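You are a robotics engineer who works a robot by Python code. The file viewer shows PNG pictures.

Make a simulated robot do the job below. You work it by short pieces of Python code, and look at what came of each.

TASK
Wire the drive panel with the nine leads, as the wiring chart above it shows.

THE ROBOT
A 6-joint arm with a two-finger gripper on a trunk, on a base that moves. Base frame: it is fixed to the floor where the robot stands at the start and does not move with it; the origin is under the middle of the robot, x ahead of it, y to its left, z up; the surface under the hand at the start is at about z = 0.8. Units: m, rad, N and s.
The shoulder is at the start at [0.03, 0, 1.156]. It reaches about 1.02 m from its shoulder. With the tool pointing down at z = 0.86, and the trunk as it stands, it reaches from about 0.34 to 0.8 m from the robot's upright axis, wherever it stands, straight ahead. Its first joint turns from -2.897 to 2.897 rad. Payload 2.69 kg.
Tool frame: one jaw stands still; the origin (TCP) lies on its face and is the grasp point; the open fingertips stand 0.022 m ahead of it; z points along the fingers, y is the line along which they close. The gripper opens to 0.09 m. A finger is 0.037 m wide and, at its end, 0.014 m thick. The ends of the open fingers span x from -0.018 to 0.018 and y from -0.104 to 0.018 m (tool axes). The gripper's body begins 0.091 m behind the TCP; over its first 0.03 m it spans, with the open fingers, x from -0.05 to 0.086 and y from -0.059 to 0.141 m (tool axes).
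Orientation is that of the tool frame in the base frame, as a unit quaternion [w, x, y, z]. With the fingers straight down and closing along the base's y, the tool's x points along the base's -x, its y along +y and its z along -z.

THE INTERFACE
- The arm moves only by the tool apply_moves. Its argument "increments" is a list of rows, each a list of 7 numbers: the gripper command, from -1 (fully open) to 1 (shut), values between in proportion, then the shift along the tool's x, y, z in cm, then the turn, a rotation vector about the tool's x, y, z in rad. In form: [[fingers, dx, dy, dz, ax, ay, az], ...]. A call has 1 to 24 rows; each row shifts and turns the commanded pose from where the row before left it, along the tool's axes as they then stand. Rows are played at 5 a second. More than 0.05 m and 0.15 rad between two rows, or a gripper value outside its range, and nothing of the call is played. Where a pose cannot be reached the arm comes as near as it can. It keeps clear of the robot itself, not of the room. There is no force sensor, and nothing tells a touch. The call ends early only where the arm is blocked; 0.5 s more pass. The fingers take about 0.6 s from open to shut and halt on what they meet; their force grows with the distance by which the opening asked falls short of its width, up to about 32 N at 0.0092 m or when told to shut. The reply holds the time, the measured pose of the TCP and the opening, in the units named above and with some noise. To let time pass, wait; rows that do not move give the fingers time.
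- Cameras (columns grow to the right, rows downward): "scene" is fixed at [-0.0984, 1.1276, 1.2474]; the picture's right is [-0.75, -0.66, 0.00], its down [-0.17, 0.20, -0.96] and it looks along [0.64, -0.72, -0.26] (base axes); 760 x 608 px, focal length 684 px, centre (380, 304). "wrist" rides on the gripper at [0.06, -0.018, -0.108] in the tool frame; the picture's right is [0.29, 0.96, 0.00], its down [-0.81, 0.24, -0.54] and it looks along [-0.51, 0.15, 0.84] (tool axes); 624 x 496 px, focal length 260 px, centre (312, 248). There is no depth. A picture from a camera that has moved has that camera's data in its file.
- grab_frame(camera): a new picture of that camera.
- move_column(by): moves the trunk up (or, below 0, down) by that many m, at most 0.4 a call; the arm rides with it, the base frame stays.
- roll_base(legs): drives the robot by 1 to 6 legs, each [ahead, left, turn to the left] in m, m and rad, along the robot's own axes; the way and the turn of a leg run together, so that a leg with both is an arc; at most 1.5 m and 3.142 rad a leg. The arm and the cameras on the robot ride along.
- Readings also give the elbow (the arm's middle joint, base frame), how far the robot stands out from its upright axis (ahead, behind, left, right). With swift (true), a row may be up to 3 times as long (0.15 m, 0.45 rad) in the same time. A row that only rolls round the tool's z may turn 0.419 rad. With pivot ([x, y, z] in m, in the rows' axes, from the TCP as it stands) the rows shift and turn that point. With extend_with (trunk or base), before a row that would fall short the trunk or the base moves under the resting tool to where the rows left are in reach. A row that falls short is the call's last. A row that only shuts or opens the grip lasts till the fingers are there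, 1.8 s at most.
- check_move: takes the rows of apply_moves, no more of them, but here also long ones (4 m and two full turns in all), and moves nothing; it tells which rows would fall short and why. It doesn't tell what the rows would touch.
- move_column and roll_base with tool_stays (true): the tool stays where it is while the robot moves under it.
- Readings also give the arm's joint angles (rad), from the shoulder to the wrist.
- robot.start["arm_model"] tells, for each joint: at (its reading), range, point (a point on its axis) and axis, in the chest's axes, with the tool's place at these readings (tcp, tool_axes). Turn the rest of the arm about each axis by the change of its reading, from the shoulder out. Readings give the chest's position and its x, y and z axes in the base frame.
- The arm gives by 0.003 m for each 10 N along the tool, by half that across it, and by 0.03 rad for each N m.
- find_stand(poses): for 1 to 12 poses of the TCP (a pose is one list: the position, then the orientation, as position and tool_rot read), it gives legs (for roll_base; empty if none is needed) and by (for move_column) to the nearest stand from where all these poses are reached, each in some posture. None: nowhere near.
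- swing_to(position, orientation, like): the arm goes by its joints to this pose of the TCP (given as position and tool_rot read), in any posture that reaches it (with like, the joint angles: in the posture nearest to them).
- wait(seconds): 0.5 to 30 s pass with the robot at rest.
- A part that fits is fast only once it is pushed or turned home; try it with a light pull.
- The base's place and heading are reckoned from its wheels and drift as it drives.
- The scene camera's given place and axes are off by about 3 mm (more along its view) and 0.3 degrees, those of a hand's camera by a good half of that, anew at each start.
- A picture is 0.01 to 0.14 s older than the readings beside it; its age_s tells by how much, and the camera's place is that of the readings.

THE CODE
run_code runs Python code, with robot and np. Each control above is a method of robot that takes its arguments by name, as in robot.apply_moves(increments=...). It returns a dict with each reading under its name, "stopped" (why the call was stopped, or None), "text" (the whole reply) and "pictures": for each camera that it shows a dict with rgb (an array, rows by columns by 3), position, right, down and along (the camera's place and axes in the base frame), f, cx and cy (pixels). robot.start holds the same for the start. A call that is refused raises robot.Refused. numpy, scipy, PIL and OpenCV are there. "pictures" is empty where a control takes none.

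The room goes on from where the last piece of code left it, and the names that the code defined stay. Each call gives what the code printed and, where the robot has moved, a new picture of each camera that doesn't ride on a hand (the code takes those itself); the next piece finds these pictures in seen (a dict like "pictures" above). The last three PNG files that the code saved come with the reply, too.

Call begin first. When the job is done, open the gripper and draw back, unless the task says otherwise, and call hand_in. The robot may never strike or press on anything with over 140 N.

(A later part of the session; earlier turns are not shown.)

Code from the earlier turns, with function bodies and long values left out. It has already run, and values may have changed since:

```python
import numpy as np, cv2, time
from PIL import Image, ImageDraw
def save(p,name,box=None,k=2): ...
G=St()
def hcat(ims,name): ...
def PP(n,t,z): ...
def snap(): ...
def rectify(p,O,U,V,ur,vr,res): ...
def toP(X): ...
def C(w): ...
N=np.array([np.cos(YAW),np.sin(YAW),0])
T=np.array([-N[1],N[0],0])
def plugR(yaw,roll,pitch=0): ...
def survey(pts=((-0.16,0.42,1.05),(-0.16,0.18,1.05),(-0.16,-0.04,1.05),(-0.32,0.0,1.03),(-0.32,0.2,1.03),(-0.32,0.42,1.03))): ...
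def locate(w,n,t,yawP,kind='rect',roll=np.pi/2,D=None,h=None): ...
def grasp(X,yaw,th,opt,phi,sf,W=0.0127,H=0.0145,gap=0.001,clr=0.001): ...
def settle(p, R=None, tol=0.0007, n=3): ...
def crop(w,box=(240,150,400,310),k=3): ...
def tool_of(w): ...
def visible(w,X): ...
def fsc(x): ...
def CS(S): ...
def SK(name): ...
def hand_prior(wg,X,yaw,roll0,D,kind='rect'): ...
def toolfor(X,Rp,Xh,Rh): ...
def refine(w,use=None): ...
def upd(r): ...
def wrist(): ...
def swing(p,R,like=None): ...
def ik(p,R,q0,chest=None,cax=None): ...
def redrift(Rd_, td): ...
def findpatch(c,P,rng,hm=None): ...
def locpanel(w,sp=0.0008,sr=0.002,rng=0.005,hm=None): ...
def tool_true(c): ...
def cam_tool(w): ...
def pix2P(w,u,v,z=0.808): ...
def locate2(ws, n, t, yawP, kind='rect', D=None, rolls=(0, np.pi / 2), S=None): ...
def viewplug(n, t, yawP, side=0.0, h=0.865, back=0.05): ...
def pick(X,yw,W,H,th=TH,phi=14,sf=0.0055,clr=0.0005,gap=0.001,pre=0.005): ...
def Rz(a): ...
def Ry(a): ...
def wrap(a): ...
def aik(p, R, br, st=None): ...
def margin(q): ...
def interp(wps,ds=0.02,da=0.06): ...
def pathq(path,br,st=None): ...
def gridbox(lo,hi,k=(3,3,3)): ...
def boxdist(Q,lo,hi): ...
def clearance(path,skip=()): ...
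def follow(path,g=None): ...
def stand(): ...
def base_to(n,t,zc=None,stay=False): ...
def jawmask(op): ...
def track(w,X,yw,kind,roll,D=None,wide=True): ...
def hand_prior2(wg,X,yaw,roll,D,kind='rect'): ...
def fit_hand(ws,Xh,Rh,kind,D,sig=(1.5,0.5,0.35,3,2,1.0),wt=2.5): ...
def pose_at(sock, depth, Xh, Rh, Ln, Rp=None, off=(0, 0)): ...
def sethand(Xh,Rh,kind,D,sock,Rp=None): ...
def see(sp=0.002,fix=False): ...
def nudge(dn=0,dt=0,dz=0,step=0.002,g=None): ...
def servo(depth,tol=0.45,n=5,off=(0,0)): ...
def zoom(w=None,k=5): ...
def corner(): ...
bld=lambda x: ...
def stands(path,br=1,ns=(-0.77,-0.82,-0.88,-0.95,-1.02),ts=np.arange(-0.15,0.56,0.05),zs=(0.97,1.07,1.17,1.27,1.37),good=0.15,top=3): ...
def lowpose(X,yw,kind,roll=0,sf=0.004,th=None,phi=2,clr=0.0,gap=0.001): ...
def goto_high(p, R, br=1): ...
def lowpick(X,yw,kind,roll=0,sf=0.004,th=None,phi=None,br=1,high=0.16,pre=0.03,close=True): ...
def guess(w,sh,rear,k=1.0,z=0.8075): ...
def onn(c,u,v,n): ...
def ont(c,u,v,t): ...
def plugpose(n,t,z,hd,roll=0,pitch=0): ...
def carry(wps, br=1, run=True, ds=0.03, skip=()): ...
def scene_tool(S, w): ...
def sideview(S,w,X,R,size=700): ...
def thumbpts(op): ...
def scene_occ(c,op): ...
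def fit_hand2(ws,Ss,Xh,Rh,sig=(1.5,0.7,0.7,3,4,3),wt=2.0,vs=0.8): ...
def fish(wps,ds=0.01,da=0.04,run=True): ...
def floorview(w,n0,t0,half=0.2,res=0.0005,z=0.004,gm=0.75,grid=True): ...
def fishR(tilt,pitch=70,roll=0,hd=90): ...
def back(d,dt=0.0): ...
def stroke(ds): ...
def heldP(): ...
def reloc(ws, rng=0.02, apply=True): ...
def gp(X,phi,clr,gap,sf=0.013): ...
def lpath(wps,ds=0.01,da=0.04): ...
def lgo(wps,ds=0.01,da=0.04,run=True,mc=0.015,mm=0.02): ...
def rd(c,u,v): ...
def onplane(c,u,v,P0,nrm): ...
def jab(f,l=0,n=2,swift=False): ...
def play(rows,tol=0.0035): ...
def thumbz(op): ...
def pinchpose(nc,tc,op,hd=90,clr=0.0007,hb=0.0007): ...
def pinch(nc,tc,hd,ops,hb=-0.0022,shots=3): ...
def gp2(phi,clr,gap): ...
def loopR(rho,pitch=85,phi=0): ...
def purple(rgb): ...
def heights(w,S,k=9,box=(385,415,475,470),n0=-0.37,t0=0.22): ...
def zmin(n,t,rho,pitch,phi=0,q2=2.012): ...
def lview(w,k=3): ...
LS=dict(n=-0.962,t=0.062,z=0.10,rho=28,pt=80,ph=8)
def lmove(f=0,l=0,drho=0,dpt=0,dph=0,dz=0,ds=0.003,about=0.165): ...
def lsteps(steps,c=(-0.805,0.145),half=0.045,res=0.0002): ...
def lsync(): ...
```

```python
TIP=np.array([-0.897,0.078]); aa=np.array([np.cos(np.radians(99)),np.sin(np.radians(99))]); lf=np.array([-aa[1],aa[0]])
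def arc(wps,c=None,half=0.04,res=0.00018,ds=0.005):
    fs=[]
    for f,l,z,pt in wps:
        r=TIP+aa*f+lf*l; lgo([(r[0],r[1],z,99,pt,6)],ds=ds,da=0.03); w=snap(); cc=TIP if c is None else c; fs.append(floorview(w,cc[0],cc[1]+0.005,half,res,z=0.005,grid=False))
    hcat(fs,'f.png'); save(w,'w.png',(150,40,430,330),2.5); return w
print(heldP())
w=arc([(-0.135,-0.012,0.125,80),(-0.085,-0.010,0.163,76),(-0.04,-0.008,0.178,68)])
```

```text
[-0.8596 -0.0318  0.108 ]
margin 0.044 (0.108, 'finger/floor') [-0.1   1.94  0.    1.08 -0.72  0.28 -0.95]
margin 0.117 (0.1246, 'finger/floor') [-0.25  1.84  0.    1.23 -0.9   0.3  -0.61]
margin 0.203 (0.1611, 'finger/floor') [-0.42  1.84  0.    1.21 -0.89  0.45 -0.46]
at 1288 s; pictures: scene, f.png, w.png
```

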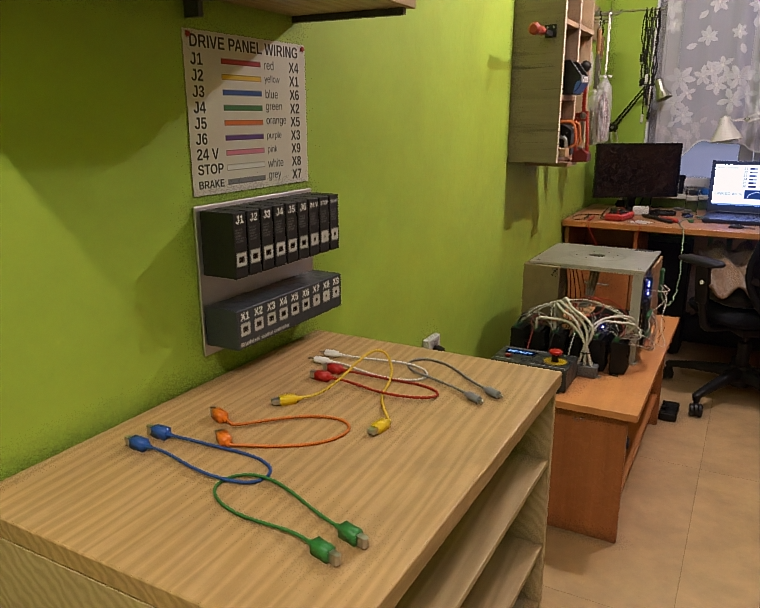

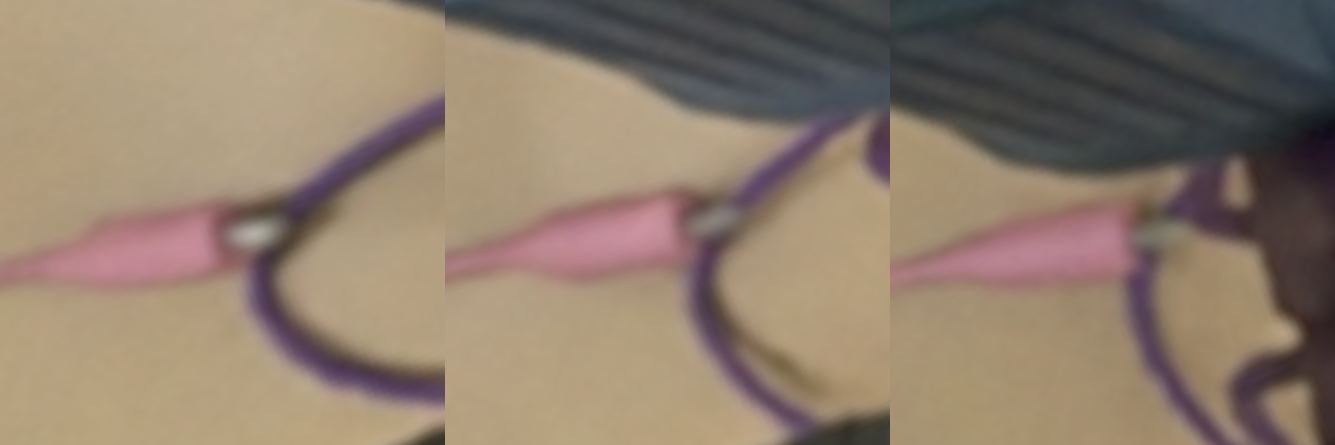

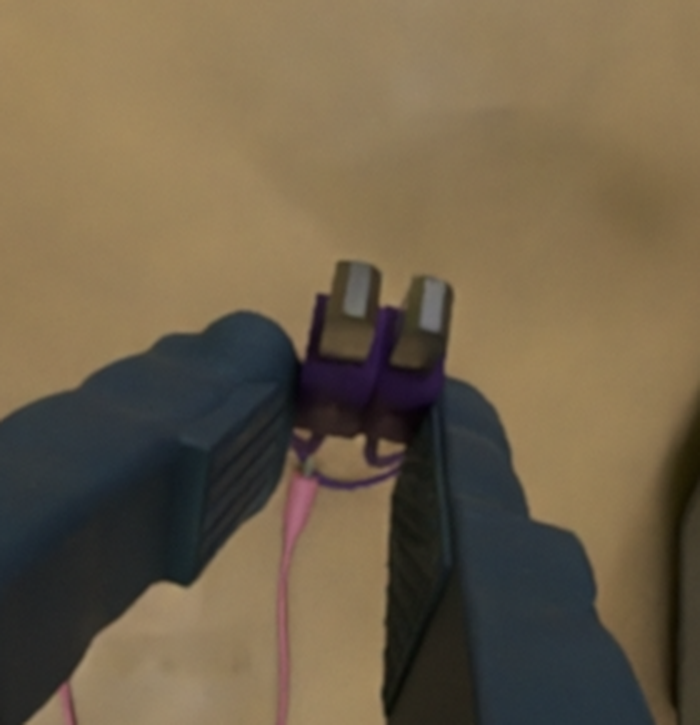

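```python
print(heldP(), G.open)
w=arc([(0.0,-0.008,0.185,62),(0.04,-0.006,0.183,56),(0.06,-0.006,0.19,54)])
```

```text
[-0.8828  0.0397  0.178 ] 0.0239
margin 0.199 (0.1733, 'finger/floor') [-0.55  1.86  0.    1.12 -0.79  0.6  -0.46]
margin 0.122 (0.1742, 'finger/floor') [-0.67  1.94  0.    0.94 -0.69  0.79 -0.48]
margin 0.106 (0.1742, 'finger/floor') [-0.72  1.95  0.    0.87 -0.64  0.86 -0.49]
at 1297 s; pictures: scene, f.png, w.png
```

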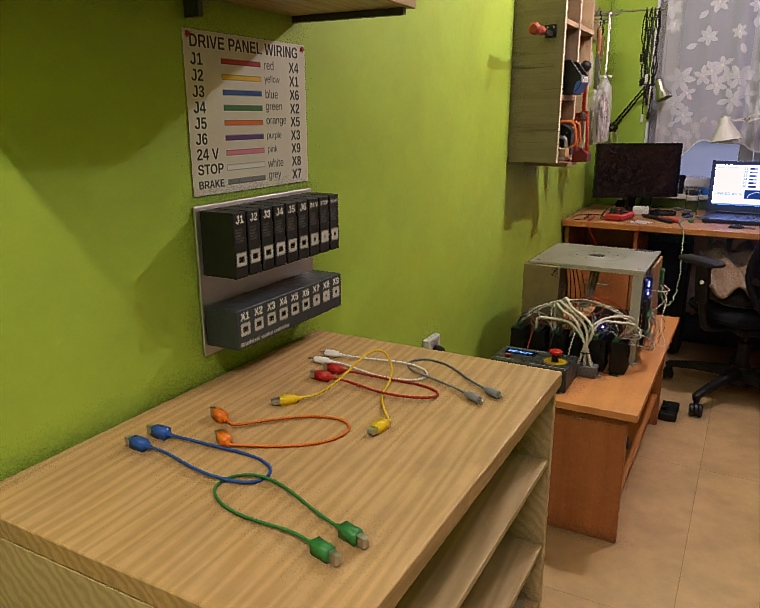

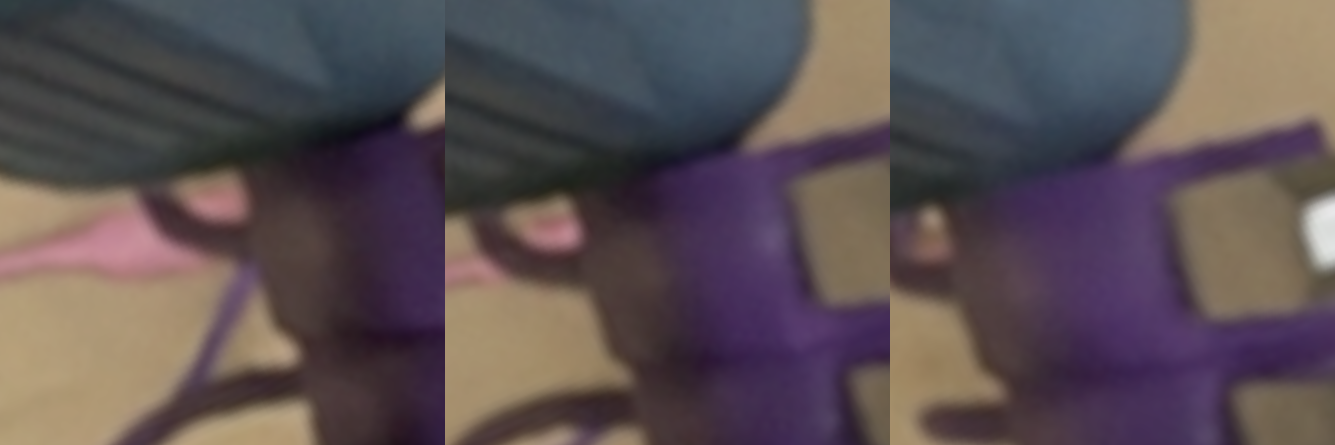

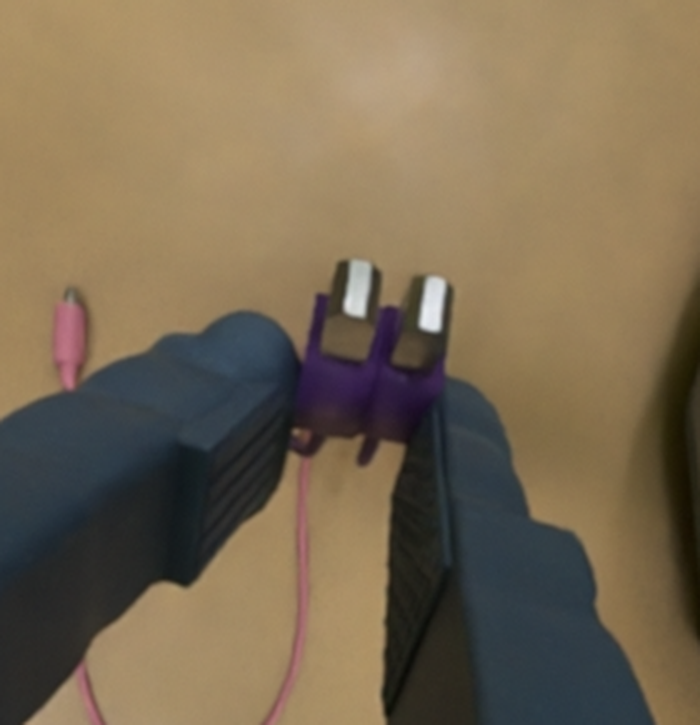

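```python
w=arc([(0.06,-0.006,0.188,66),(0.06,-0.006,0.186,78)],half=0.05,res=0.0002)
```

```text
margin 0.106 (0.1806, 'finger/floor') [-0.64  1.84  0.    1.09 -0.62  0.58 -0.54]
margin 0.216 (0.1826, 'finger/floor') [-0.54  1.78  0.    1.23 -0.5   0.34 -0.73]
at 1304 s; pictures: scene, f.png, w.png
```

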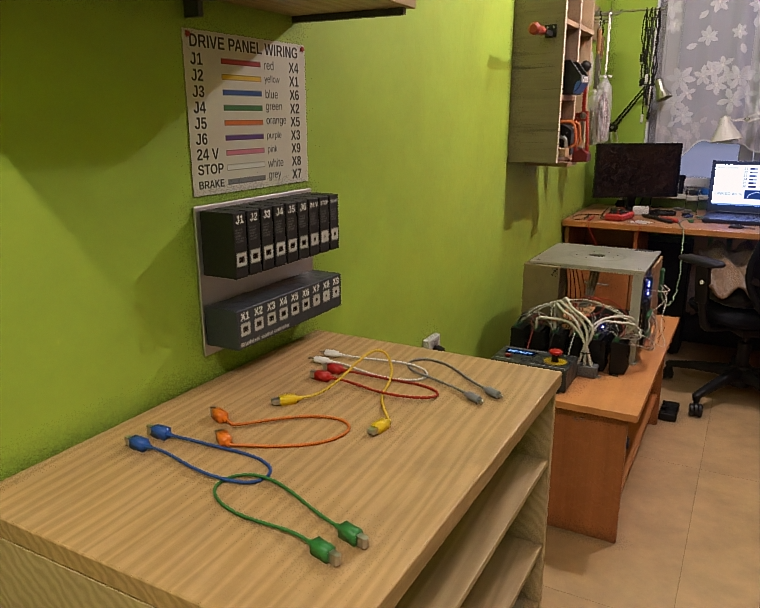

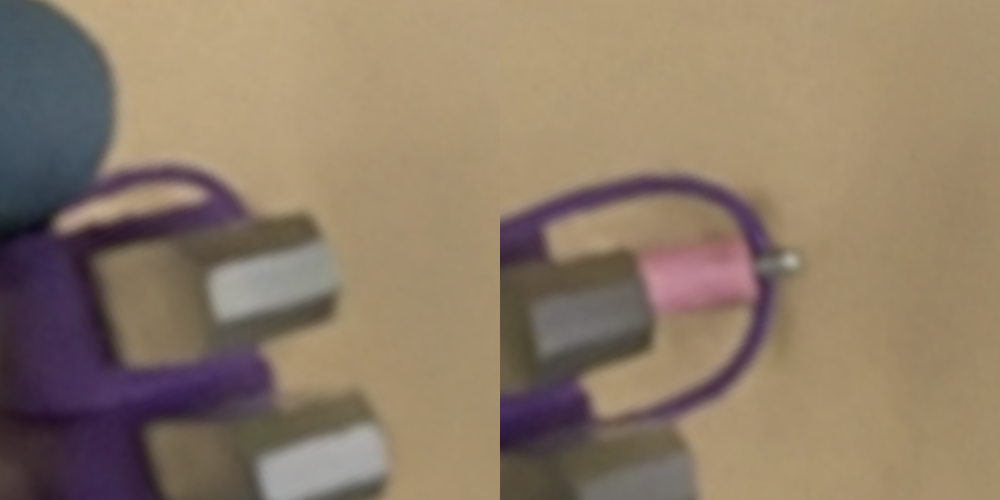

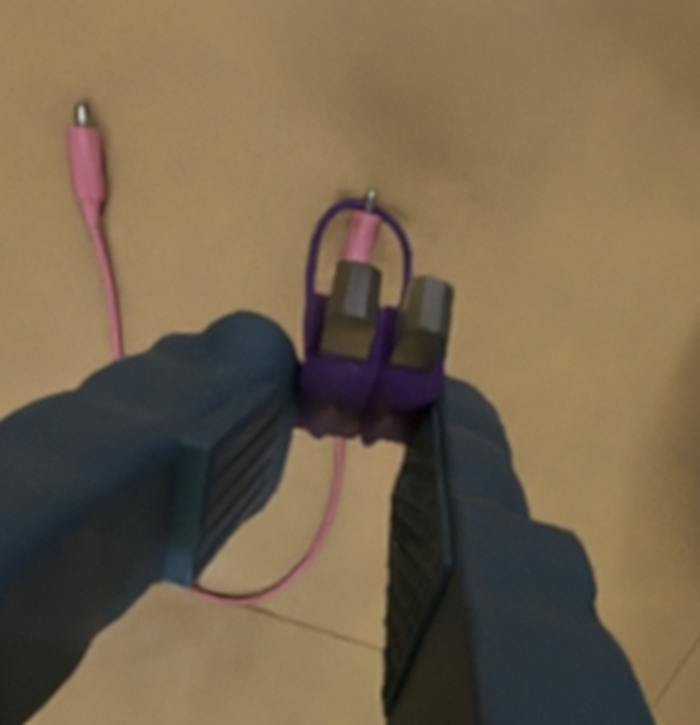

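```python
w=arc([(0.065,-0.006,0.194,82),(0.068,-0.006,0.204,82)],half=0.05,res=0.0002)
```

```text
margin 0.166 (0.1849, 'finger/floor') [-0.51  1.75  0.    1.29 -0.38  0.27 -0.86]
margin 0.161 (0.1943, 'finger/floor') [-0.52  1.72  0.    1.32 -0.38  0.26 -0.85]
at 1310 s; pictures: scene, f.png, w.png
```

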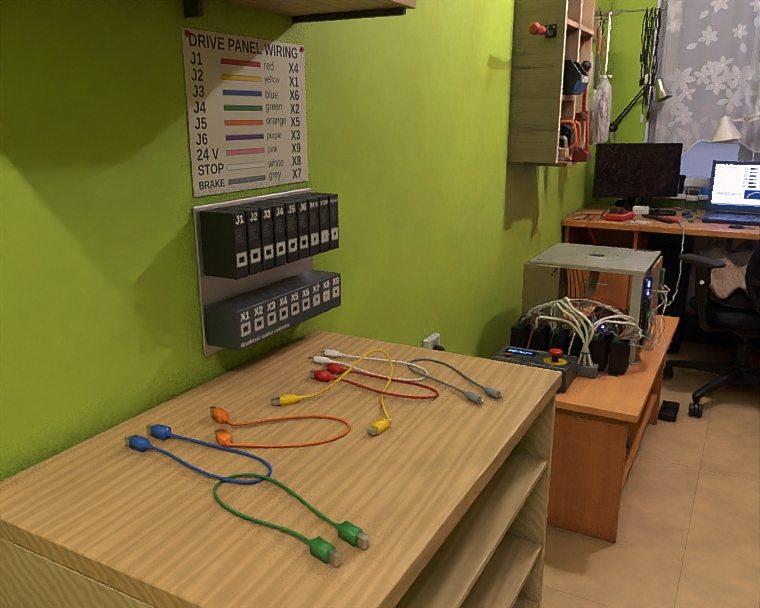

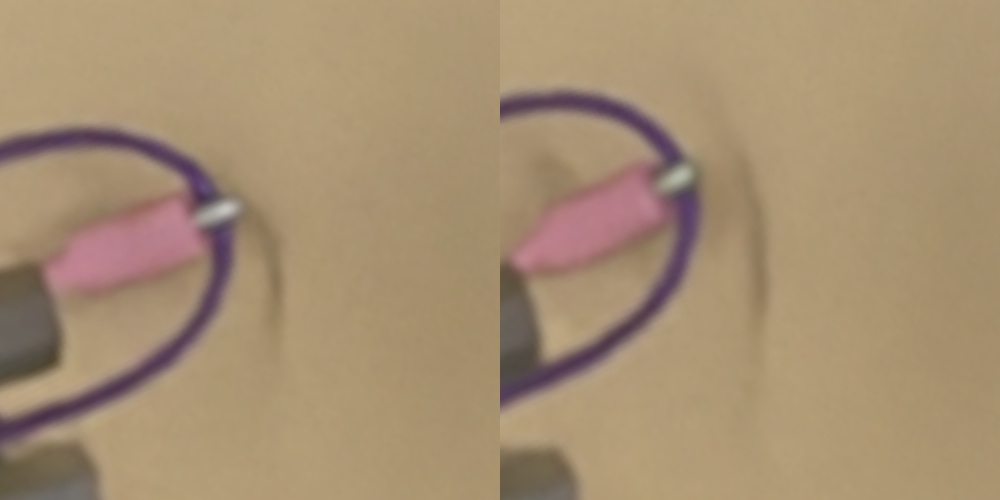

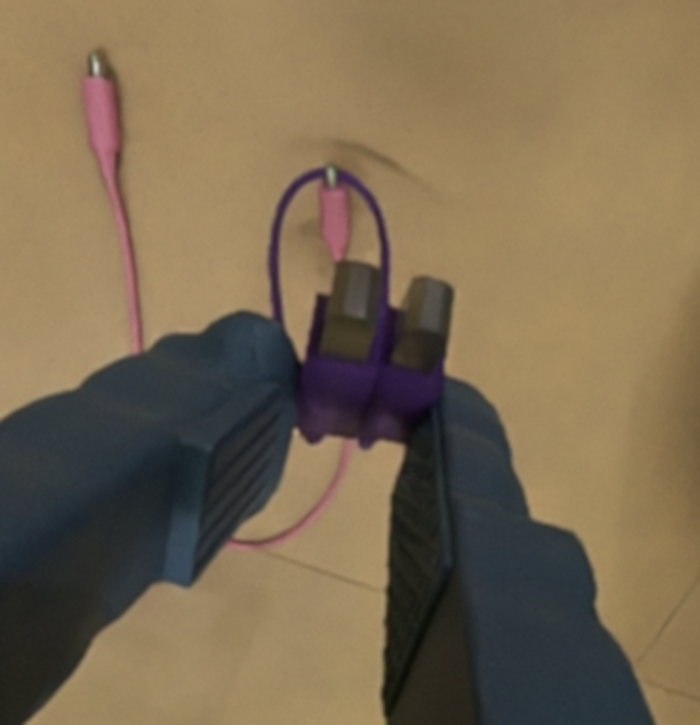

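```python
def hang(wps,c=(-0.84,0.14),half=0.09,res=0.00038,ds=0.005):
    fs=[]
    for wp in wps:
        lgo([wp],ds=ds,da=0.03); w=snap(); fs.append(floorview(w,c[0],c[1],half,res,z=0.005,grid=True))
    hcat(fs,'f.png'); save(w,'w.png',(110,30,430,330),2.3); return w
print(heldP())
w=hang([(-0.893,0.143,0.216,99,82,6),(-0.875,0.15,0.222,103,82,6)])
```

```text
[-0.9017  0.1461  0.204 ]
margin 0.161 (0.2043, 'finger/floor') [-0.51  1.69  0.    1.34 -0.37  0.27 -0.87]
margin 0.170 (0.2163, 'finger/floor') [-0.5   1.69  0.    1.3  -0.36  0.31 -0.96]
at 1316 s; pictures: scene, f.png, w.png
```

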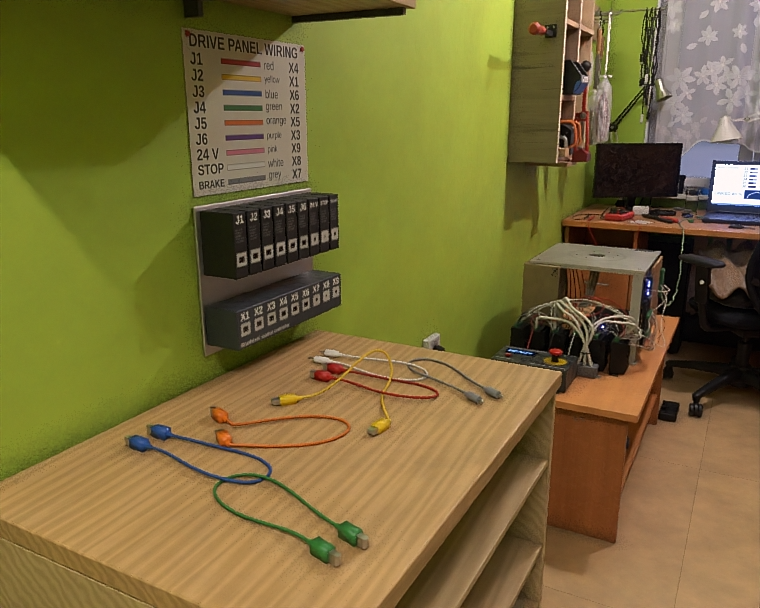

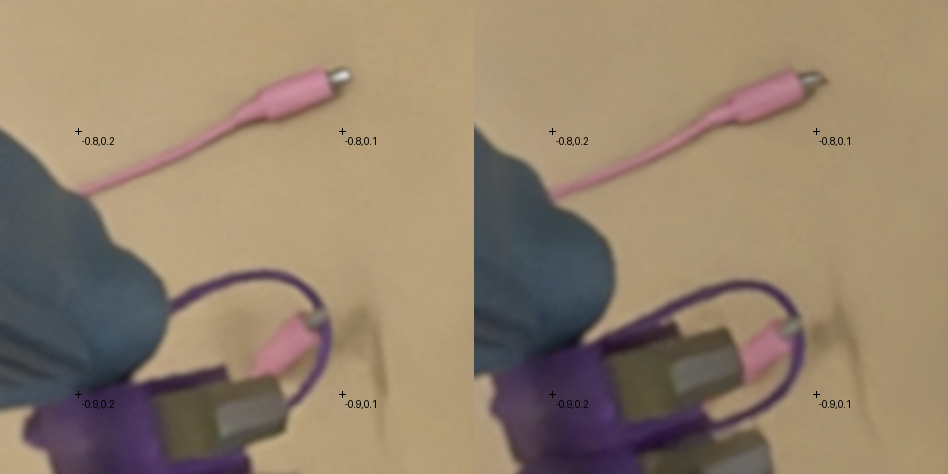

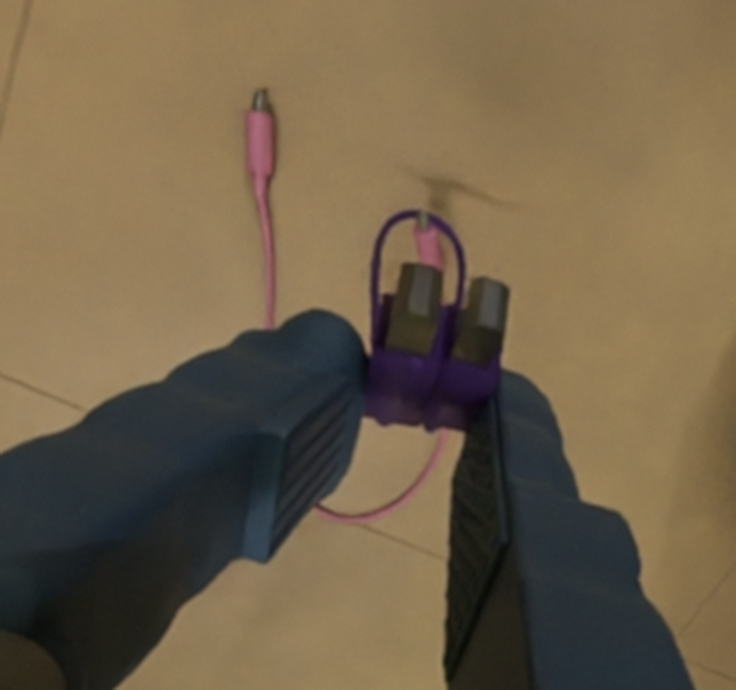

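```python
w=hang([(-0.885,0.165,0.232,112,88,6),(-0.885,0.172,0.245,118,88,6),(-0.885,0.18,0.258,120,88,6)],c=(-0.87,0.14),half=0.07,res=0.0003)
```

```text
margin 0.124 (0.2223, 'finger/floor') [-0.49  1.65  0.    1.37 -0.11  0.22 -1.37]
margin 0.123 (0.2345, 'finger/floor') [-0.51  1.62  0.    1.41 -0.16  0.22 -1.41]
margin 0.123 (0.2475, 'finger/floor') [-0.52  1.59  0.    1.43 -0.16  0.23 -1.43]
at 1324 s; pictures: scene, f.png, w.png
```

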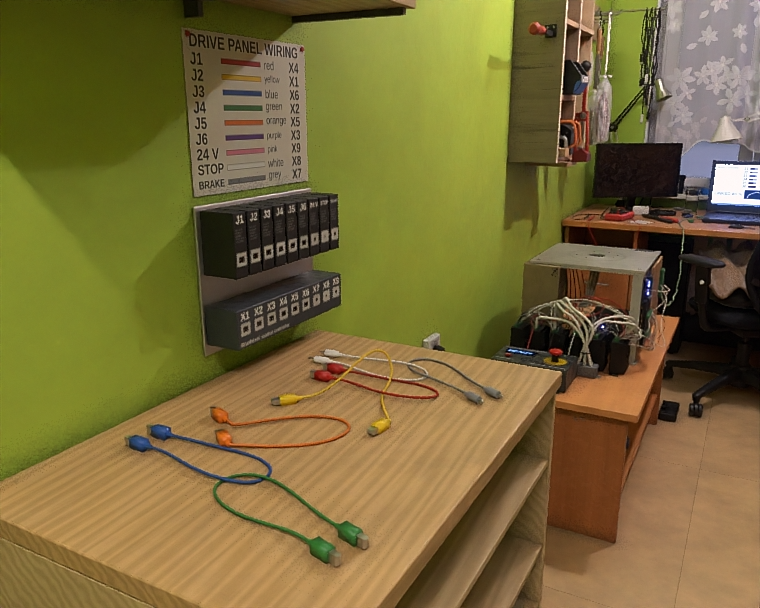

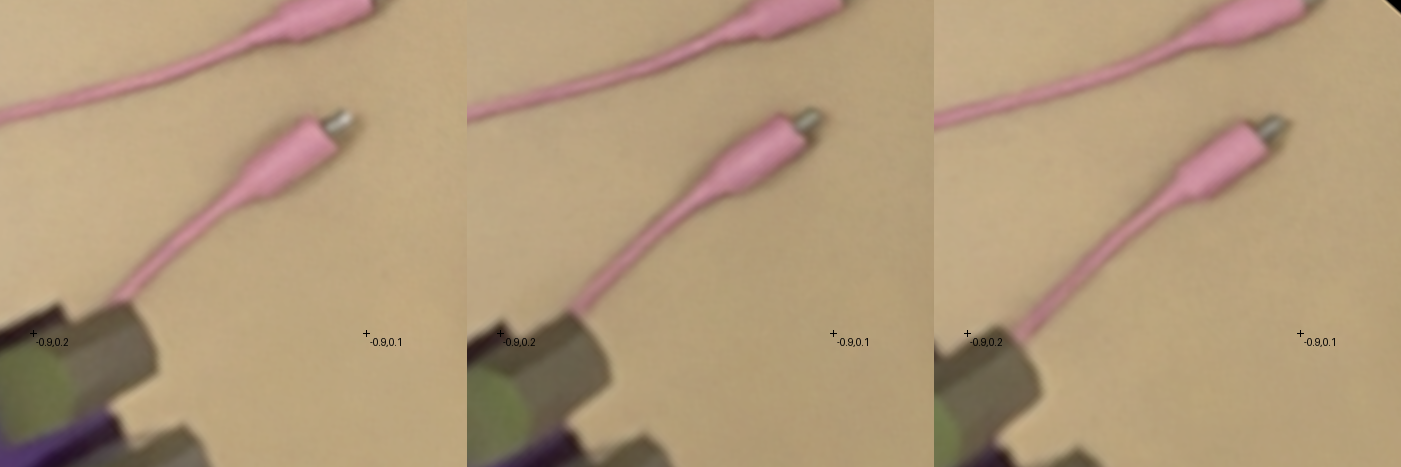

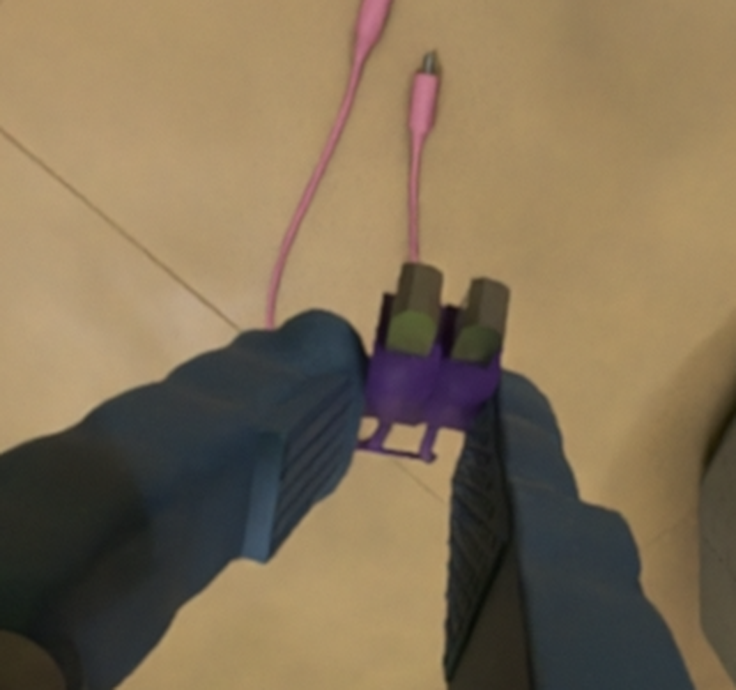

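```python
lgo([(-0.90,0.33,0.27,110,85,6)],ds=0.02,da=0.05); w=snap(); save(w,'w.png',k=1.2); floorview(w,-0.87,0.19,0.13,0.00028,z=0.004).save('f.png')
```

```text
margin 0.128 (0.2605, 'finger/floor') [-0.79  1.64  0.    1.13 -0.08  0.5  -1.08]
at 1329 s; pictures: scene, w.png, f.png
```

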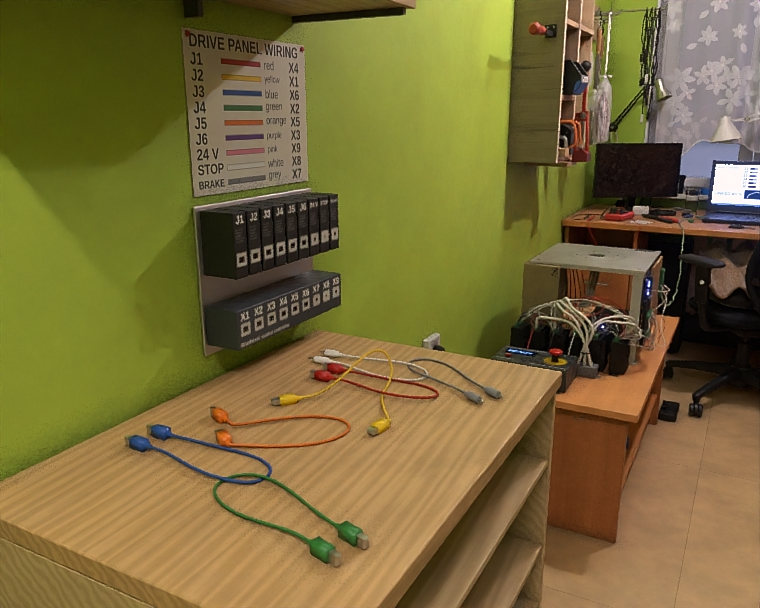

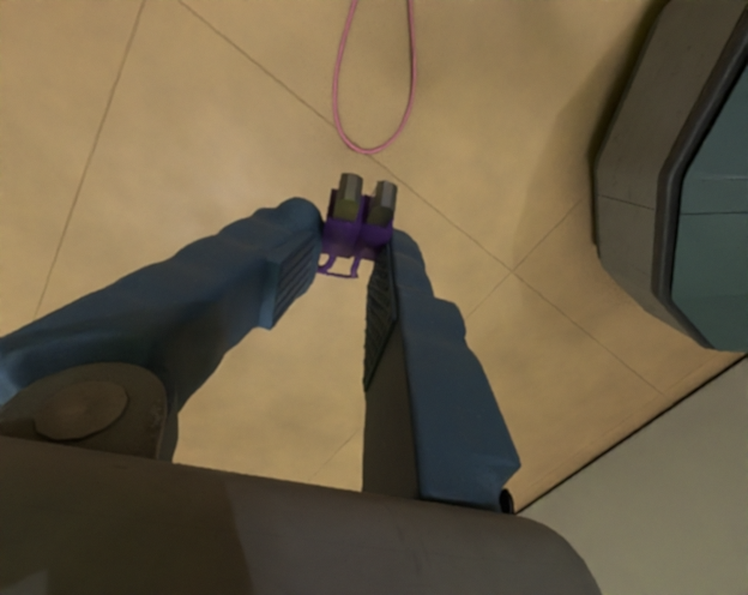

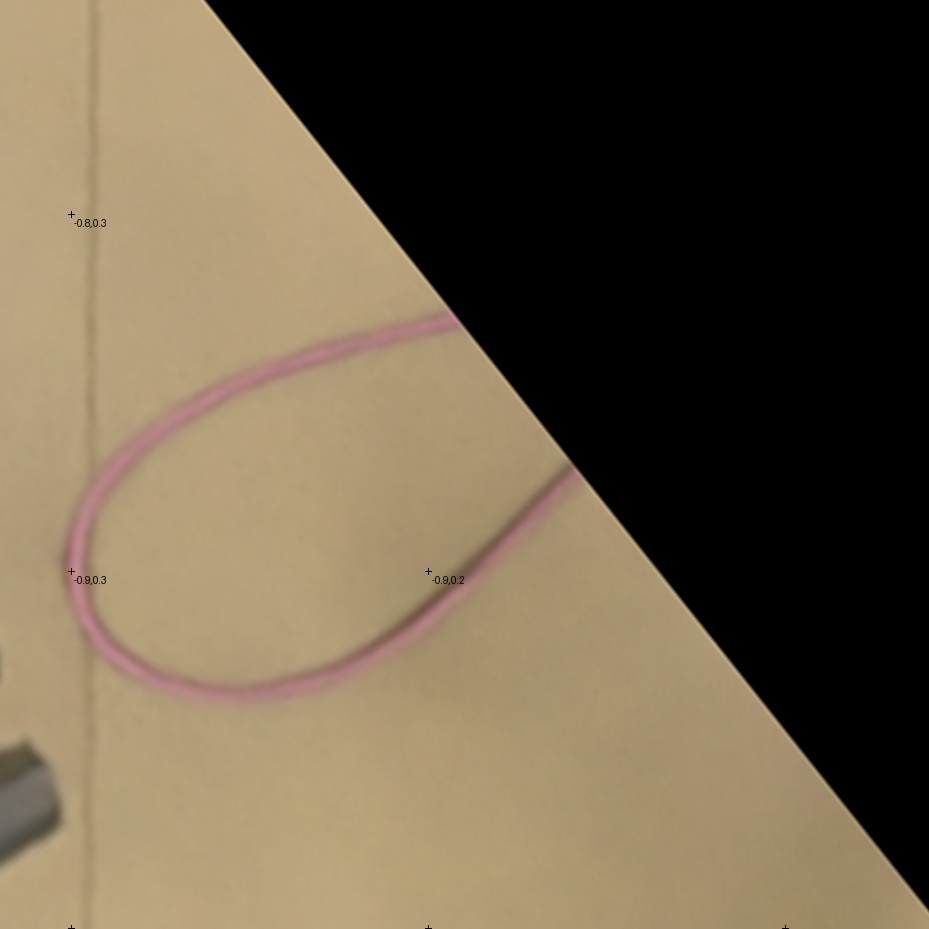

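```python
ws=[]
for wp in ((-0.80,0.27,0.25,110,82,-5),(-0.99,0.24,0.25,110,78,12)):
    lgo([wp],ds=0.02,da=0.05); ws.append(snap())
def pinkmap(w,z,n0=-0.87,t0=0.19,half=0.13,res=0.0003):
    im=rectify(C(w),PP(n0,t0,z),-T,N,(-half,half),(-half,half),res).astype(float); return im
a,b=[pinkmap(w_,0.003) for w_ in ws]
pk=lambda im:np.clip(((im[...,0]+im[...,2])/2-im[...,1])/(im.sum(-1)+20)*3+0.05,0,0.5)*510
Image.fromarray(np.stack([pk(a),pk(b),pk(b)],-1).astype(np.uint8)).save('f.png')
hcat([Image.fromarray(w_['rgb'][0:300,100:520]).resize((756,540),Image.LANCZOS) for w_ in ws],'w.png'); print([toP(C(w_)['position']).round(3) for w_ in ws])
```

```text
margin 0.257 (0.2464, 'finger/floor') [-0.64  1.7   0.    1.07 -0.47  0.36 -0.84]
margin 0.257 (0.2464, 'finger/floor') [-0.82  1.63  0.    1.4  -0.25  0.4  -0.89]
[array([-0.795,  0.234,  0.392]), array([-0.948,  0.227,  0.389])]
at 1336 s; pictures: scene, f.png, w.png
```

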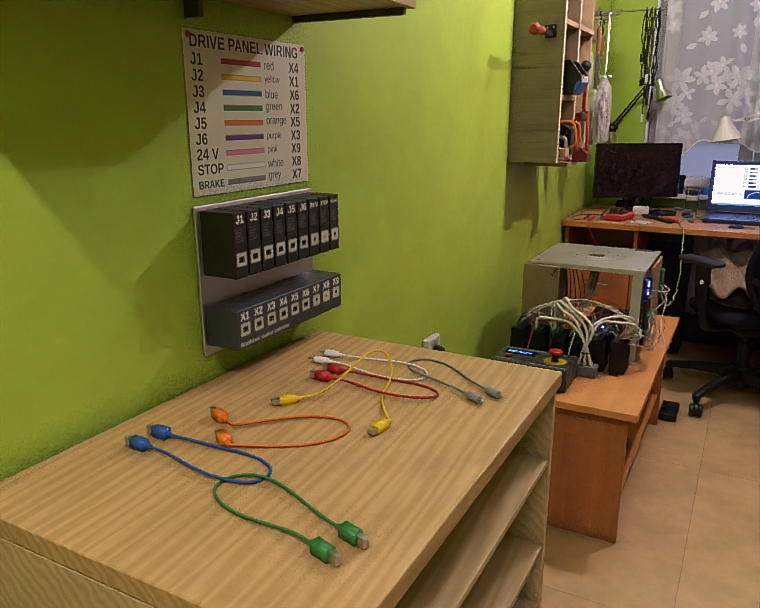

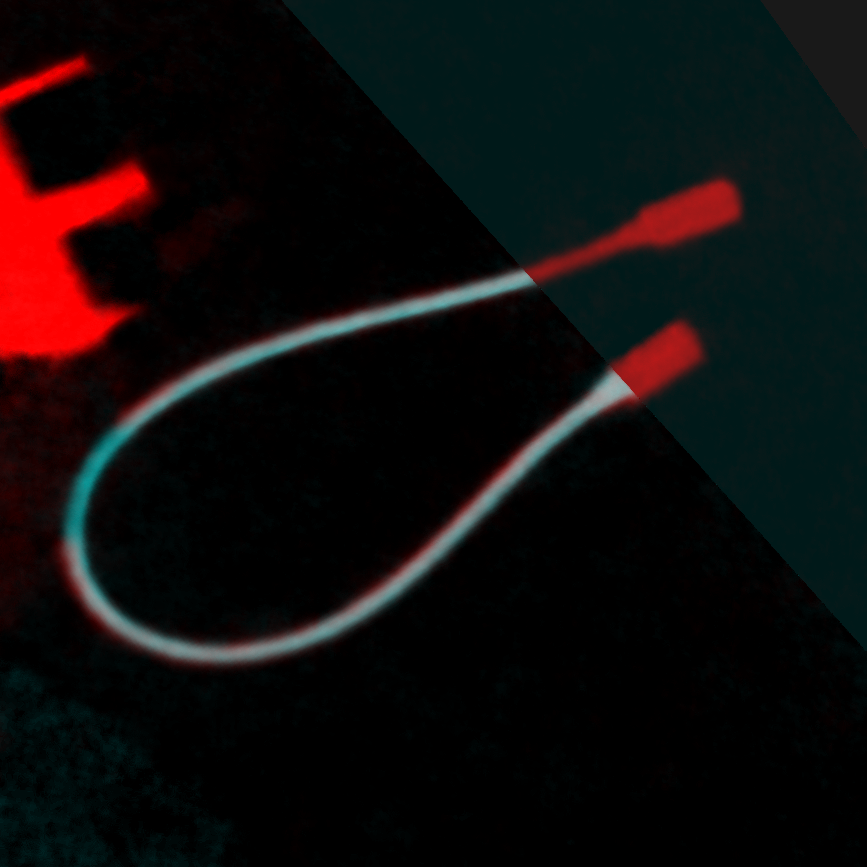

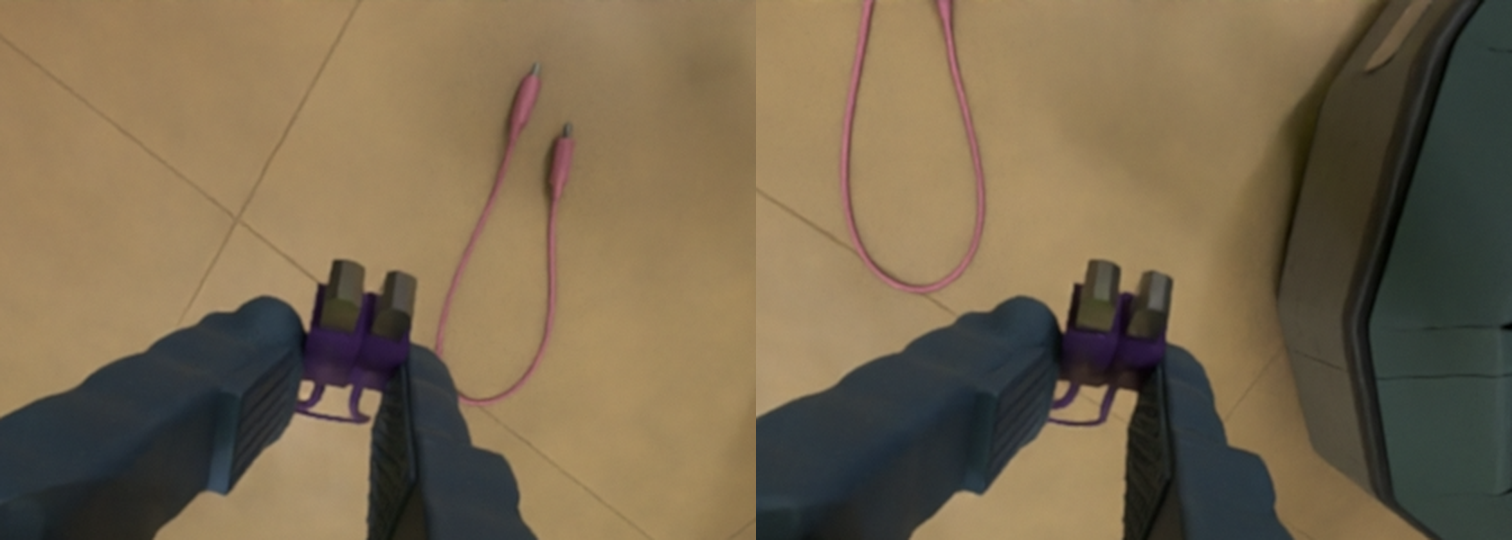

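```python
lgo([(-0.90,0.0,0.24,102,76,8)],ds=0.02,da=0.05); base_to(-1.26,-0.05); print(stand(),heldP())
def land(tip,rho,zf=0.106,ph=8):
    a=np.array([np.cos(np.radians(rho)),np.sin(np.radians(rho))]); lf=np.array([-a[1],a[0]]); tip=np.array(tip)
    r0=tip-0.088*a; r2=tip-0.165*a-0.006*lf; r1=(r0+r2)/2; zf=max(zf,zmin(r2[0],r2[1],rho,80,ph)[0]+0.002)
    lgo([(r0[0],r0[1],0.215,rho,76,ph)],ds=0.015,da=0.05)
    lgo([(r0[0],r0[1],0.195,rho,76,ph),(r1[0],r1[1],0.15,rho,78,ph),(r2[0],r2[1],zf,rho,80,ph)]); LS.update(n=r2[0],t=r2[1],z=zf,rho=rho,pt=80,ph=ph)
land((-0.831,0.07),102)
w=lsteps([(0.0,0,0,0,0,0.006),(0.022,0,0,0,0,0.006)],c=(-0.825,0.095),half=0.05,res=0.0002)
```

```text
margin 0.159 (0.2386, 'finger/floor') [-0.27  1.63  0.    1.54 -1.12  0.26 -0.41]
[-1.2602 -0.05    0.9336] [-0.8321 -0.0067  0.2414]
margin 0.161 (0.2136, 'finger/floor') [-0.25  1.7   0.    1.43 -1.    0.29 -0.56]
margin 0.056 (0.109, 'finger/floor') [-0.04  2.    0.    0.96 -0.63  0.34 -1.16]
margin 0.060 (0.109, 'finger/floor') [-0.04  1.99  0.    0.98 -0.64  0.33 -1.14]
margin 0.070 (0.111, 'finger/floor') [-0.09  1.99  0.    0.99 -0.62  0.33 -1.11]
at 1354 s; pictures: scene, f.png, w.png
```

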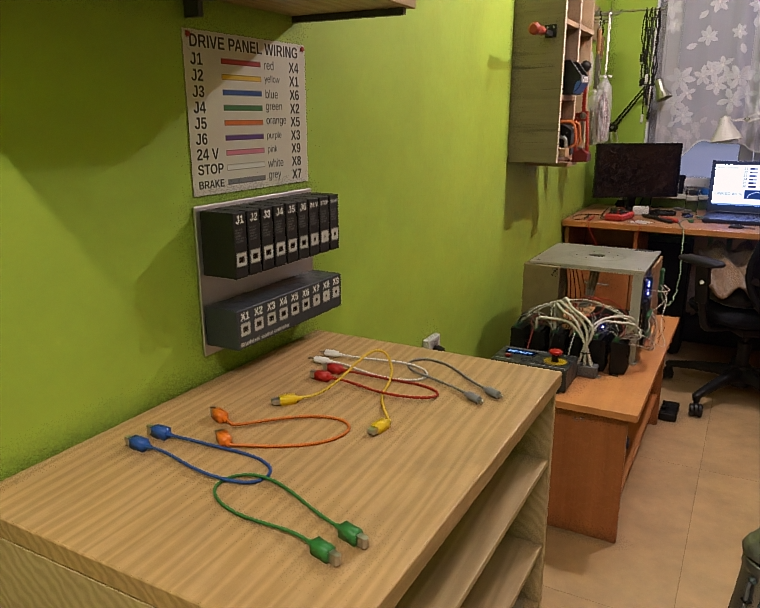

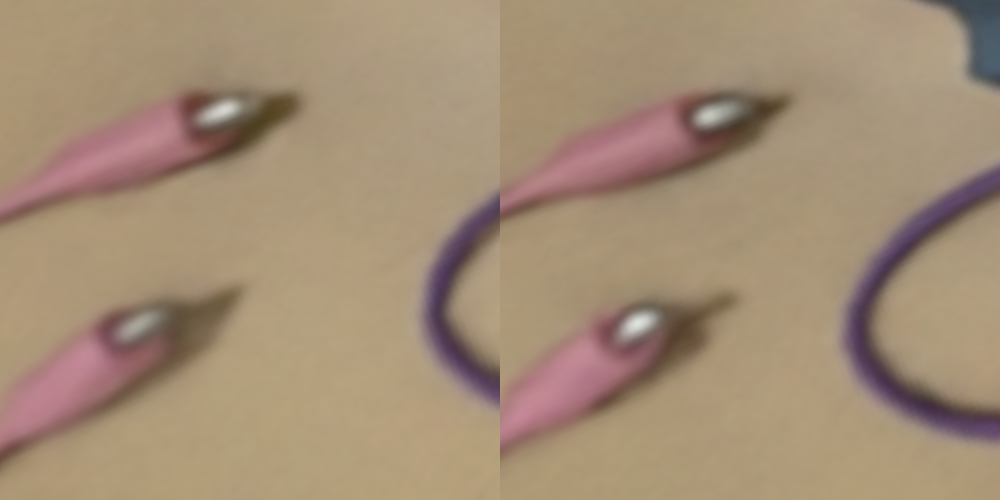

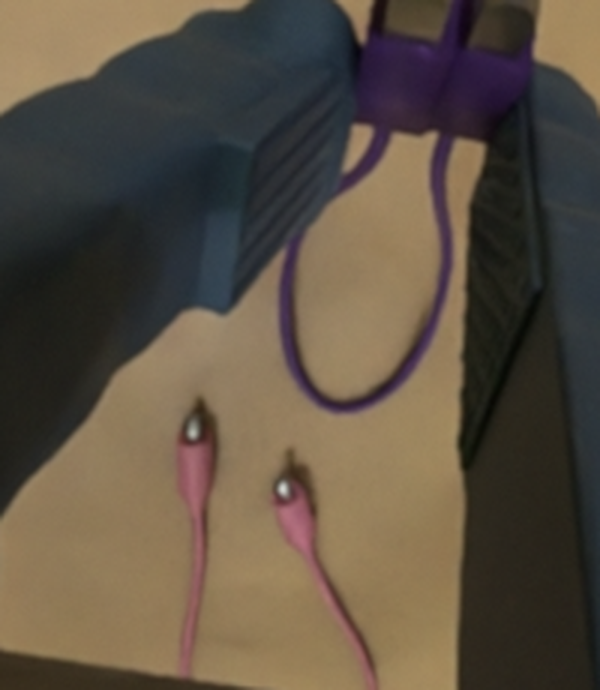

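```python
w=lsteps([(0.022,-0.014,0,0,0,0.006),(0.016,-0.002,0,0,0,0.006),(0.012,0,0,0,0,0.006)],c=(-0.835,0.11),half=0.04,res=0.00018)
```

```text
margin 0.069 (0.111, 'finger/floor') [-0.14  1.99  0.    0.96 -0.55  0.36 -1.13]
margin 0.071 (0.115, 'finger/floor') [-0.18  1.99  0.    0.96 -0.52  0.37 -1.12]
margin 0.071 (0.115, 'finger/floor') [-0.2   1.99  0.    0.96 -0.51  0.37 -1.11]
at 1363 s; pictures: scene, f.png, w.png
```

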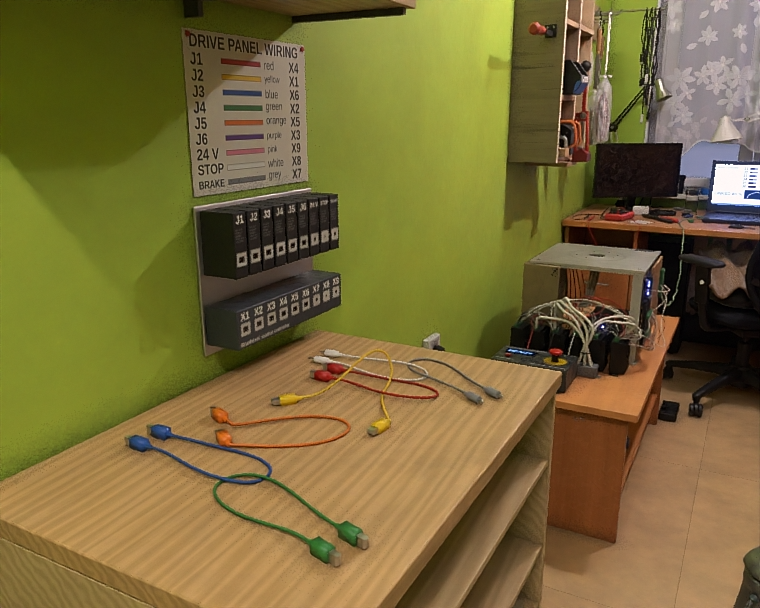

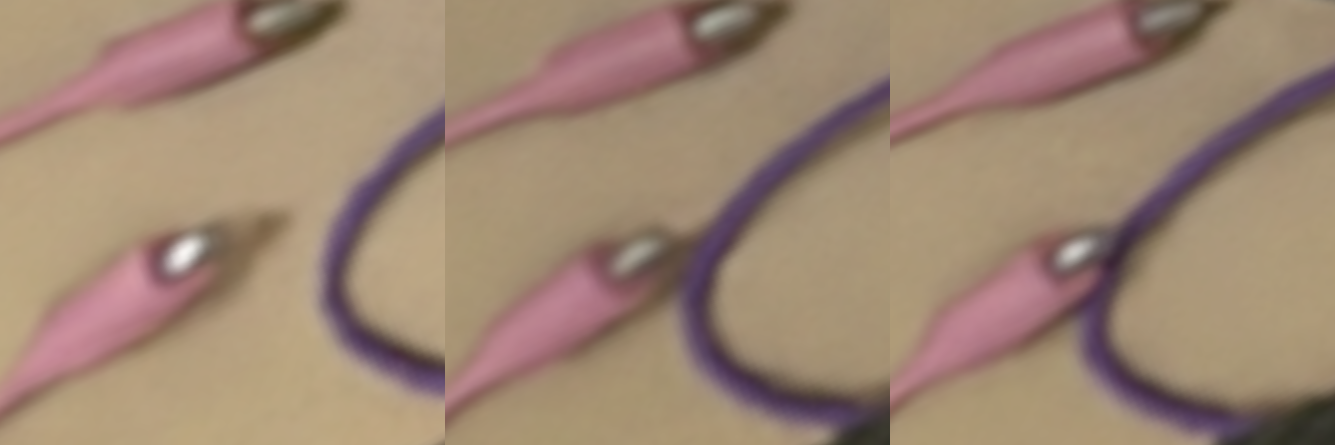

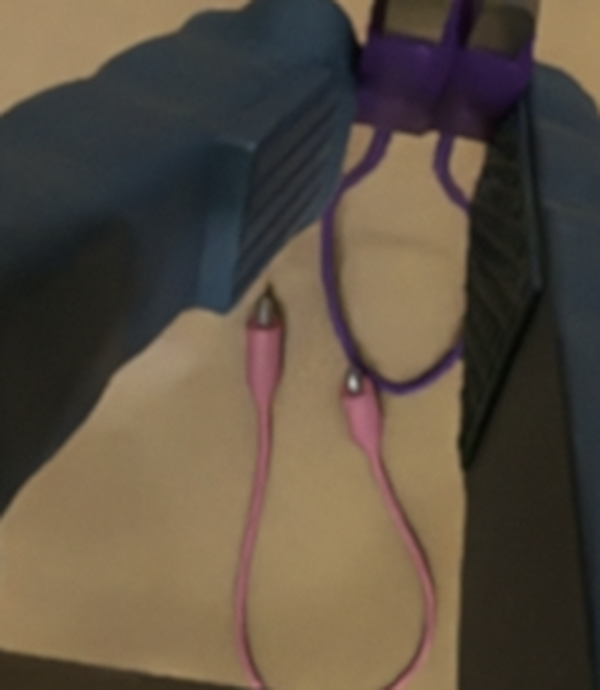

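```python
w=lsteps([(0.008,-0.002,0,0,0,0.006),(0.008,-0.002,0,0,0,0.006),(0.008,0,0,0,0,0.008)],c=(-0.84,0.115),half=0.04,res=0.00018)
```

```text
margin 0.069 (0.115, 'finger/floor') [-0.22  1.99  0.    0.95 -0.49  0.38 -1.11]
margin 0.069 (0.115, 'finger/floor') [-0.23  1.99  0.    0.95 -0.48  0.38 -1.11]
margin 0.071 (0.116, 'finger/floor') [-0.25  1.98  0.    0.96 -0.47  0.38 -1.1 ]
at 1370 s; pictures: scene, f.png, w.png
```

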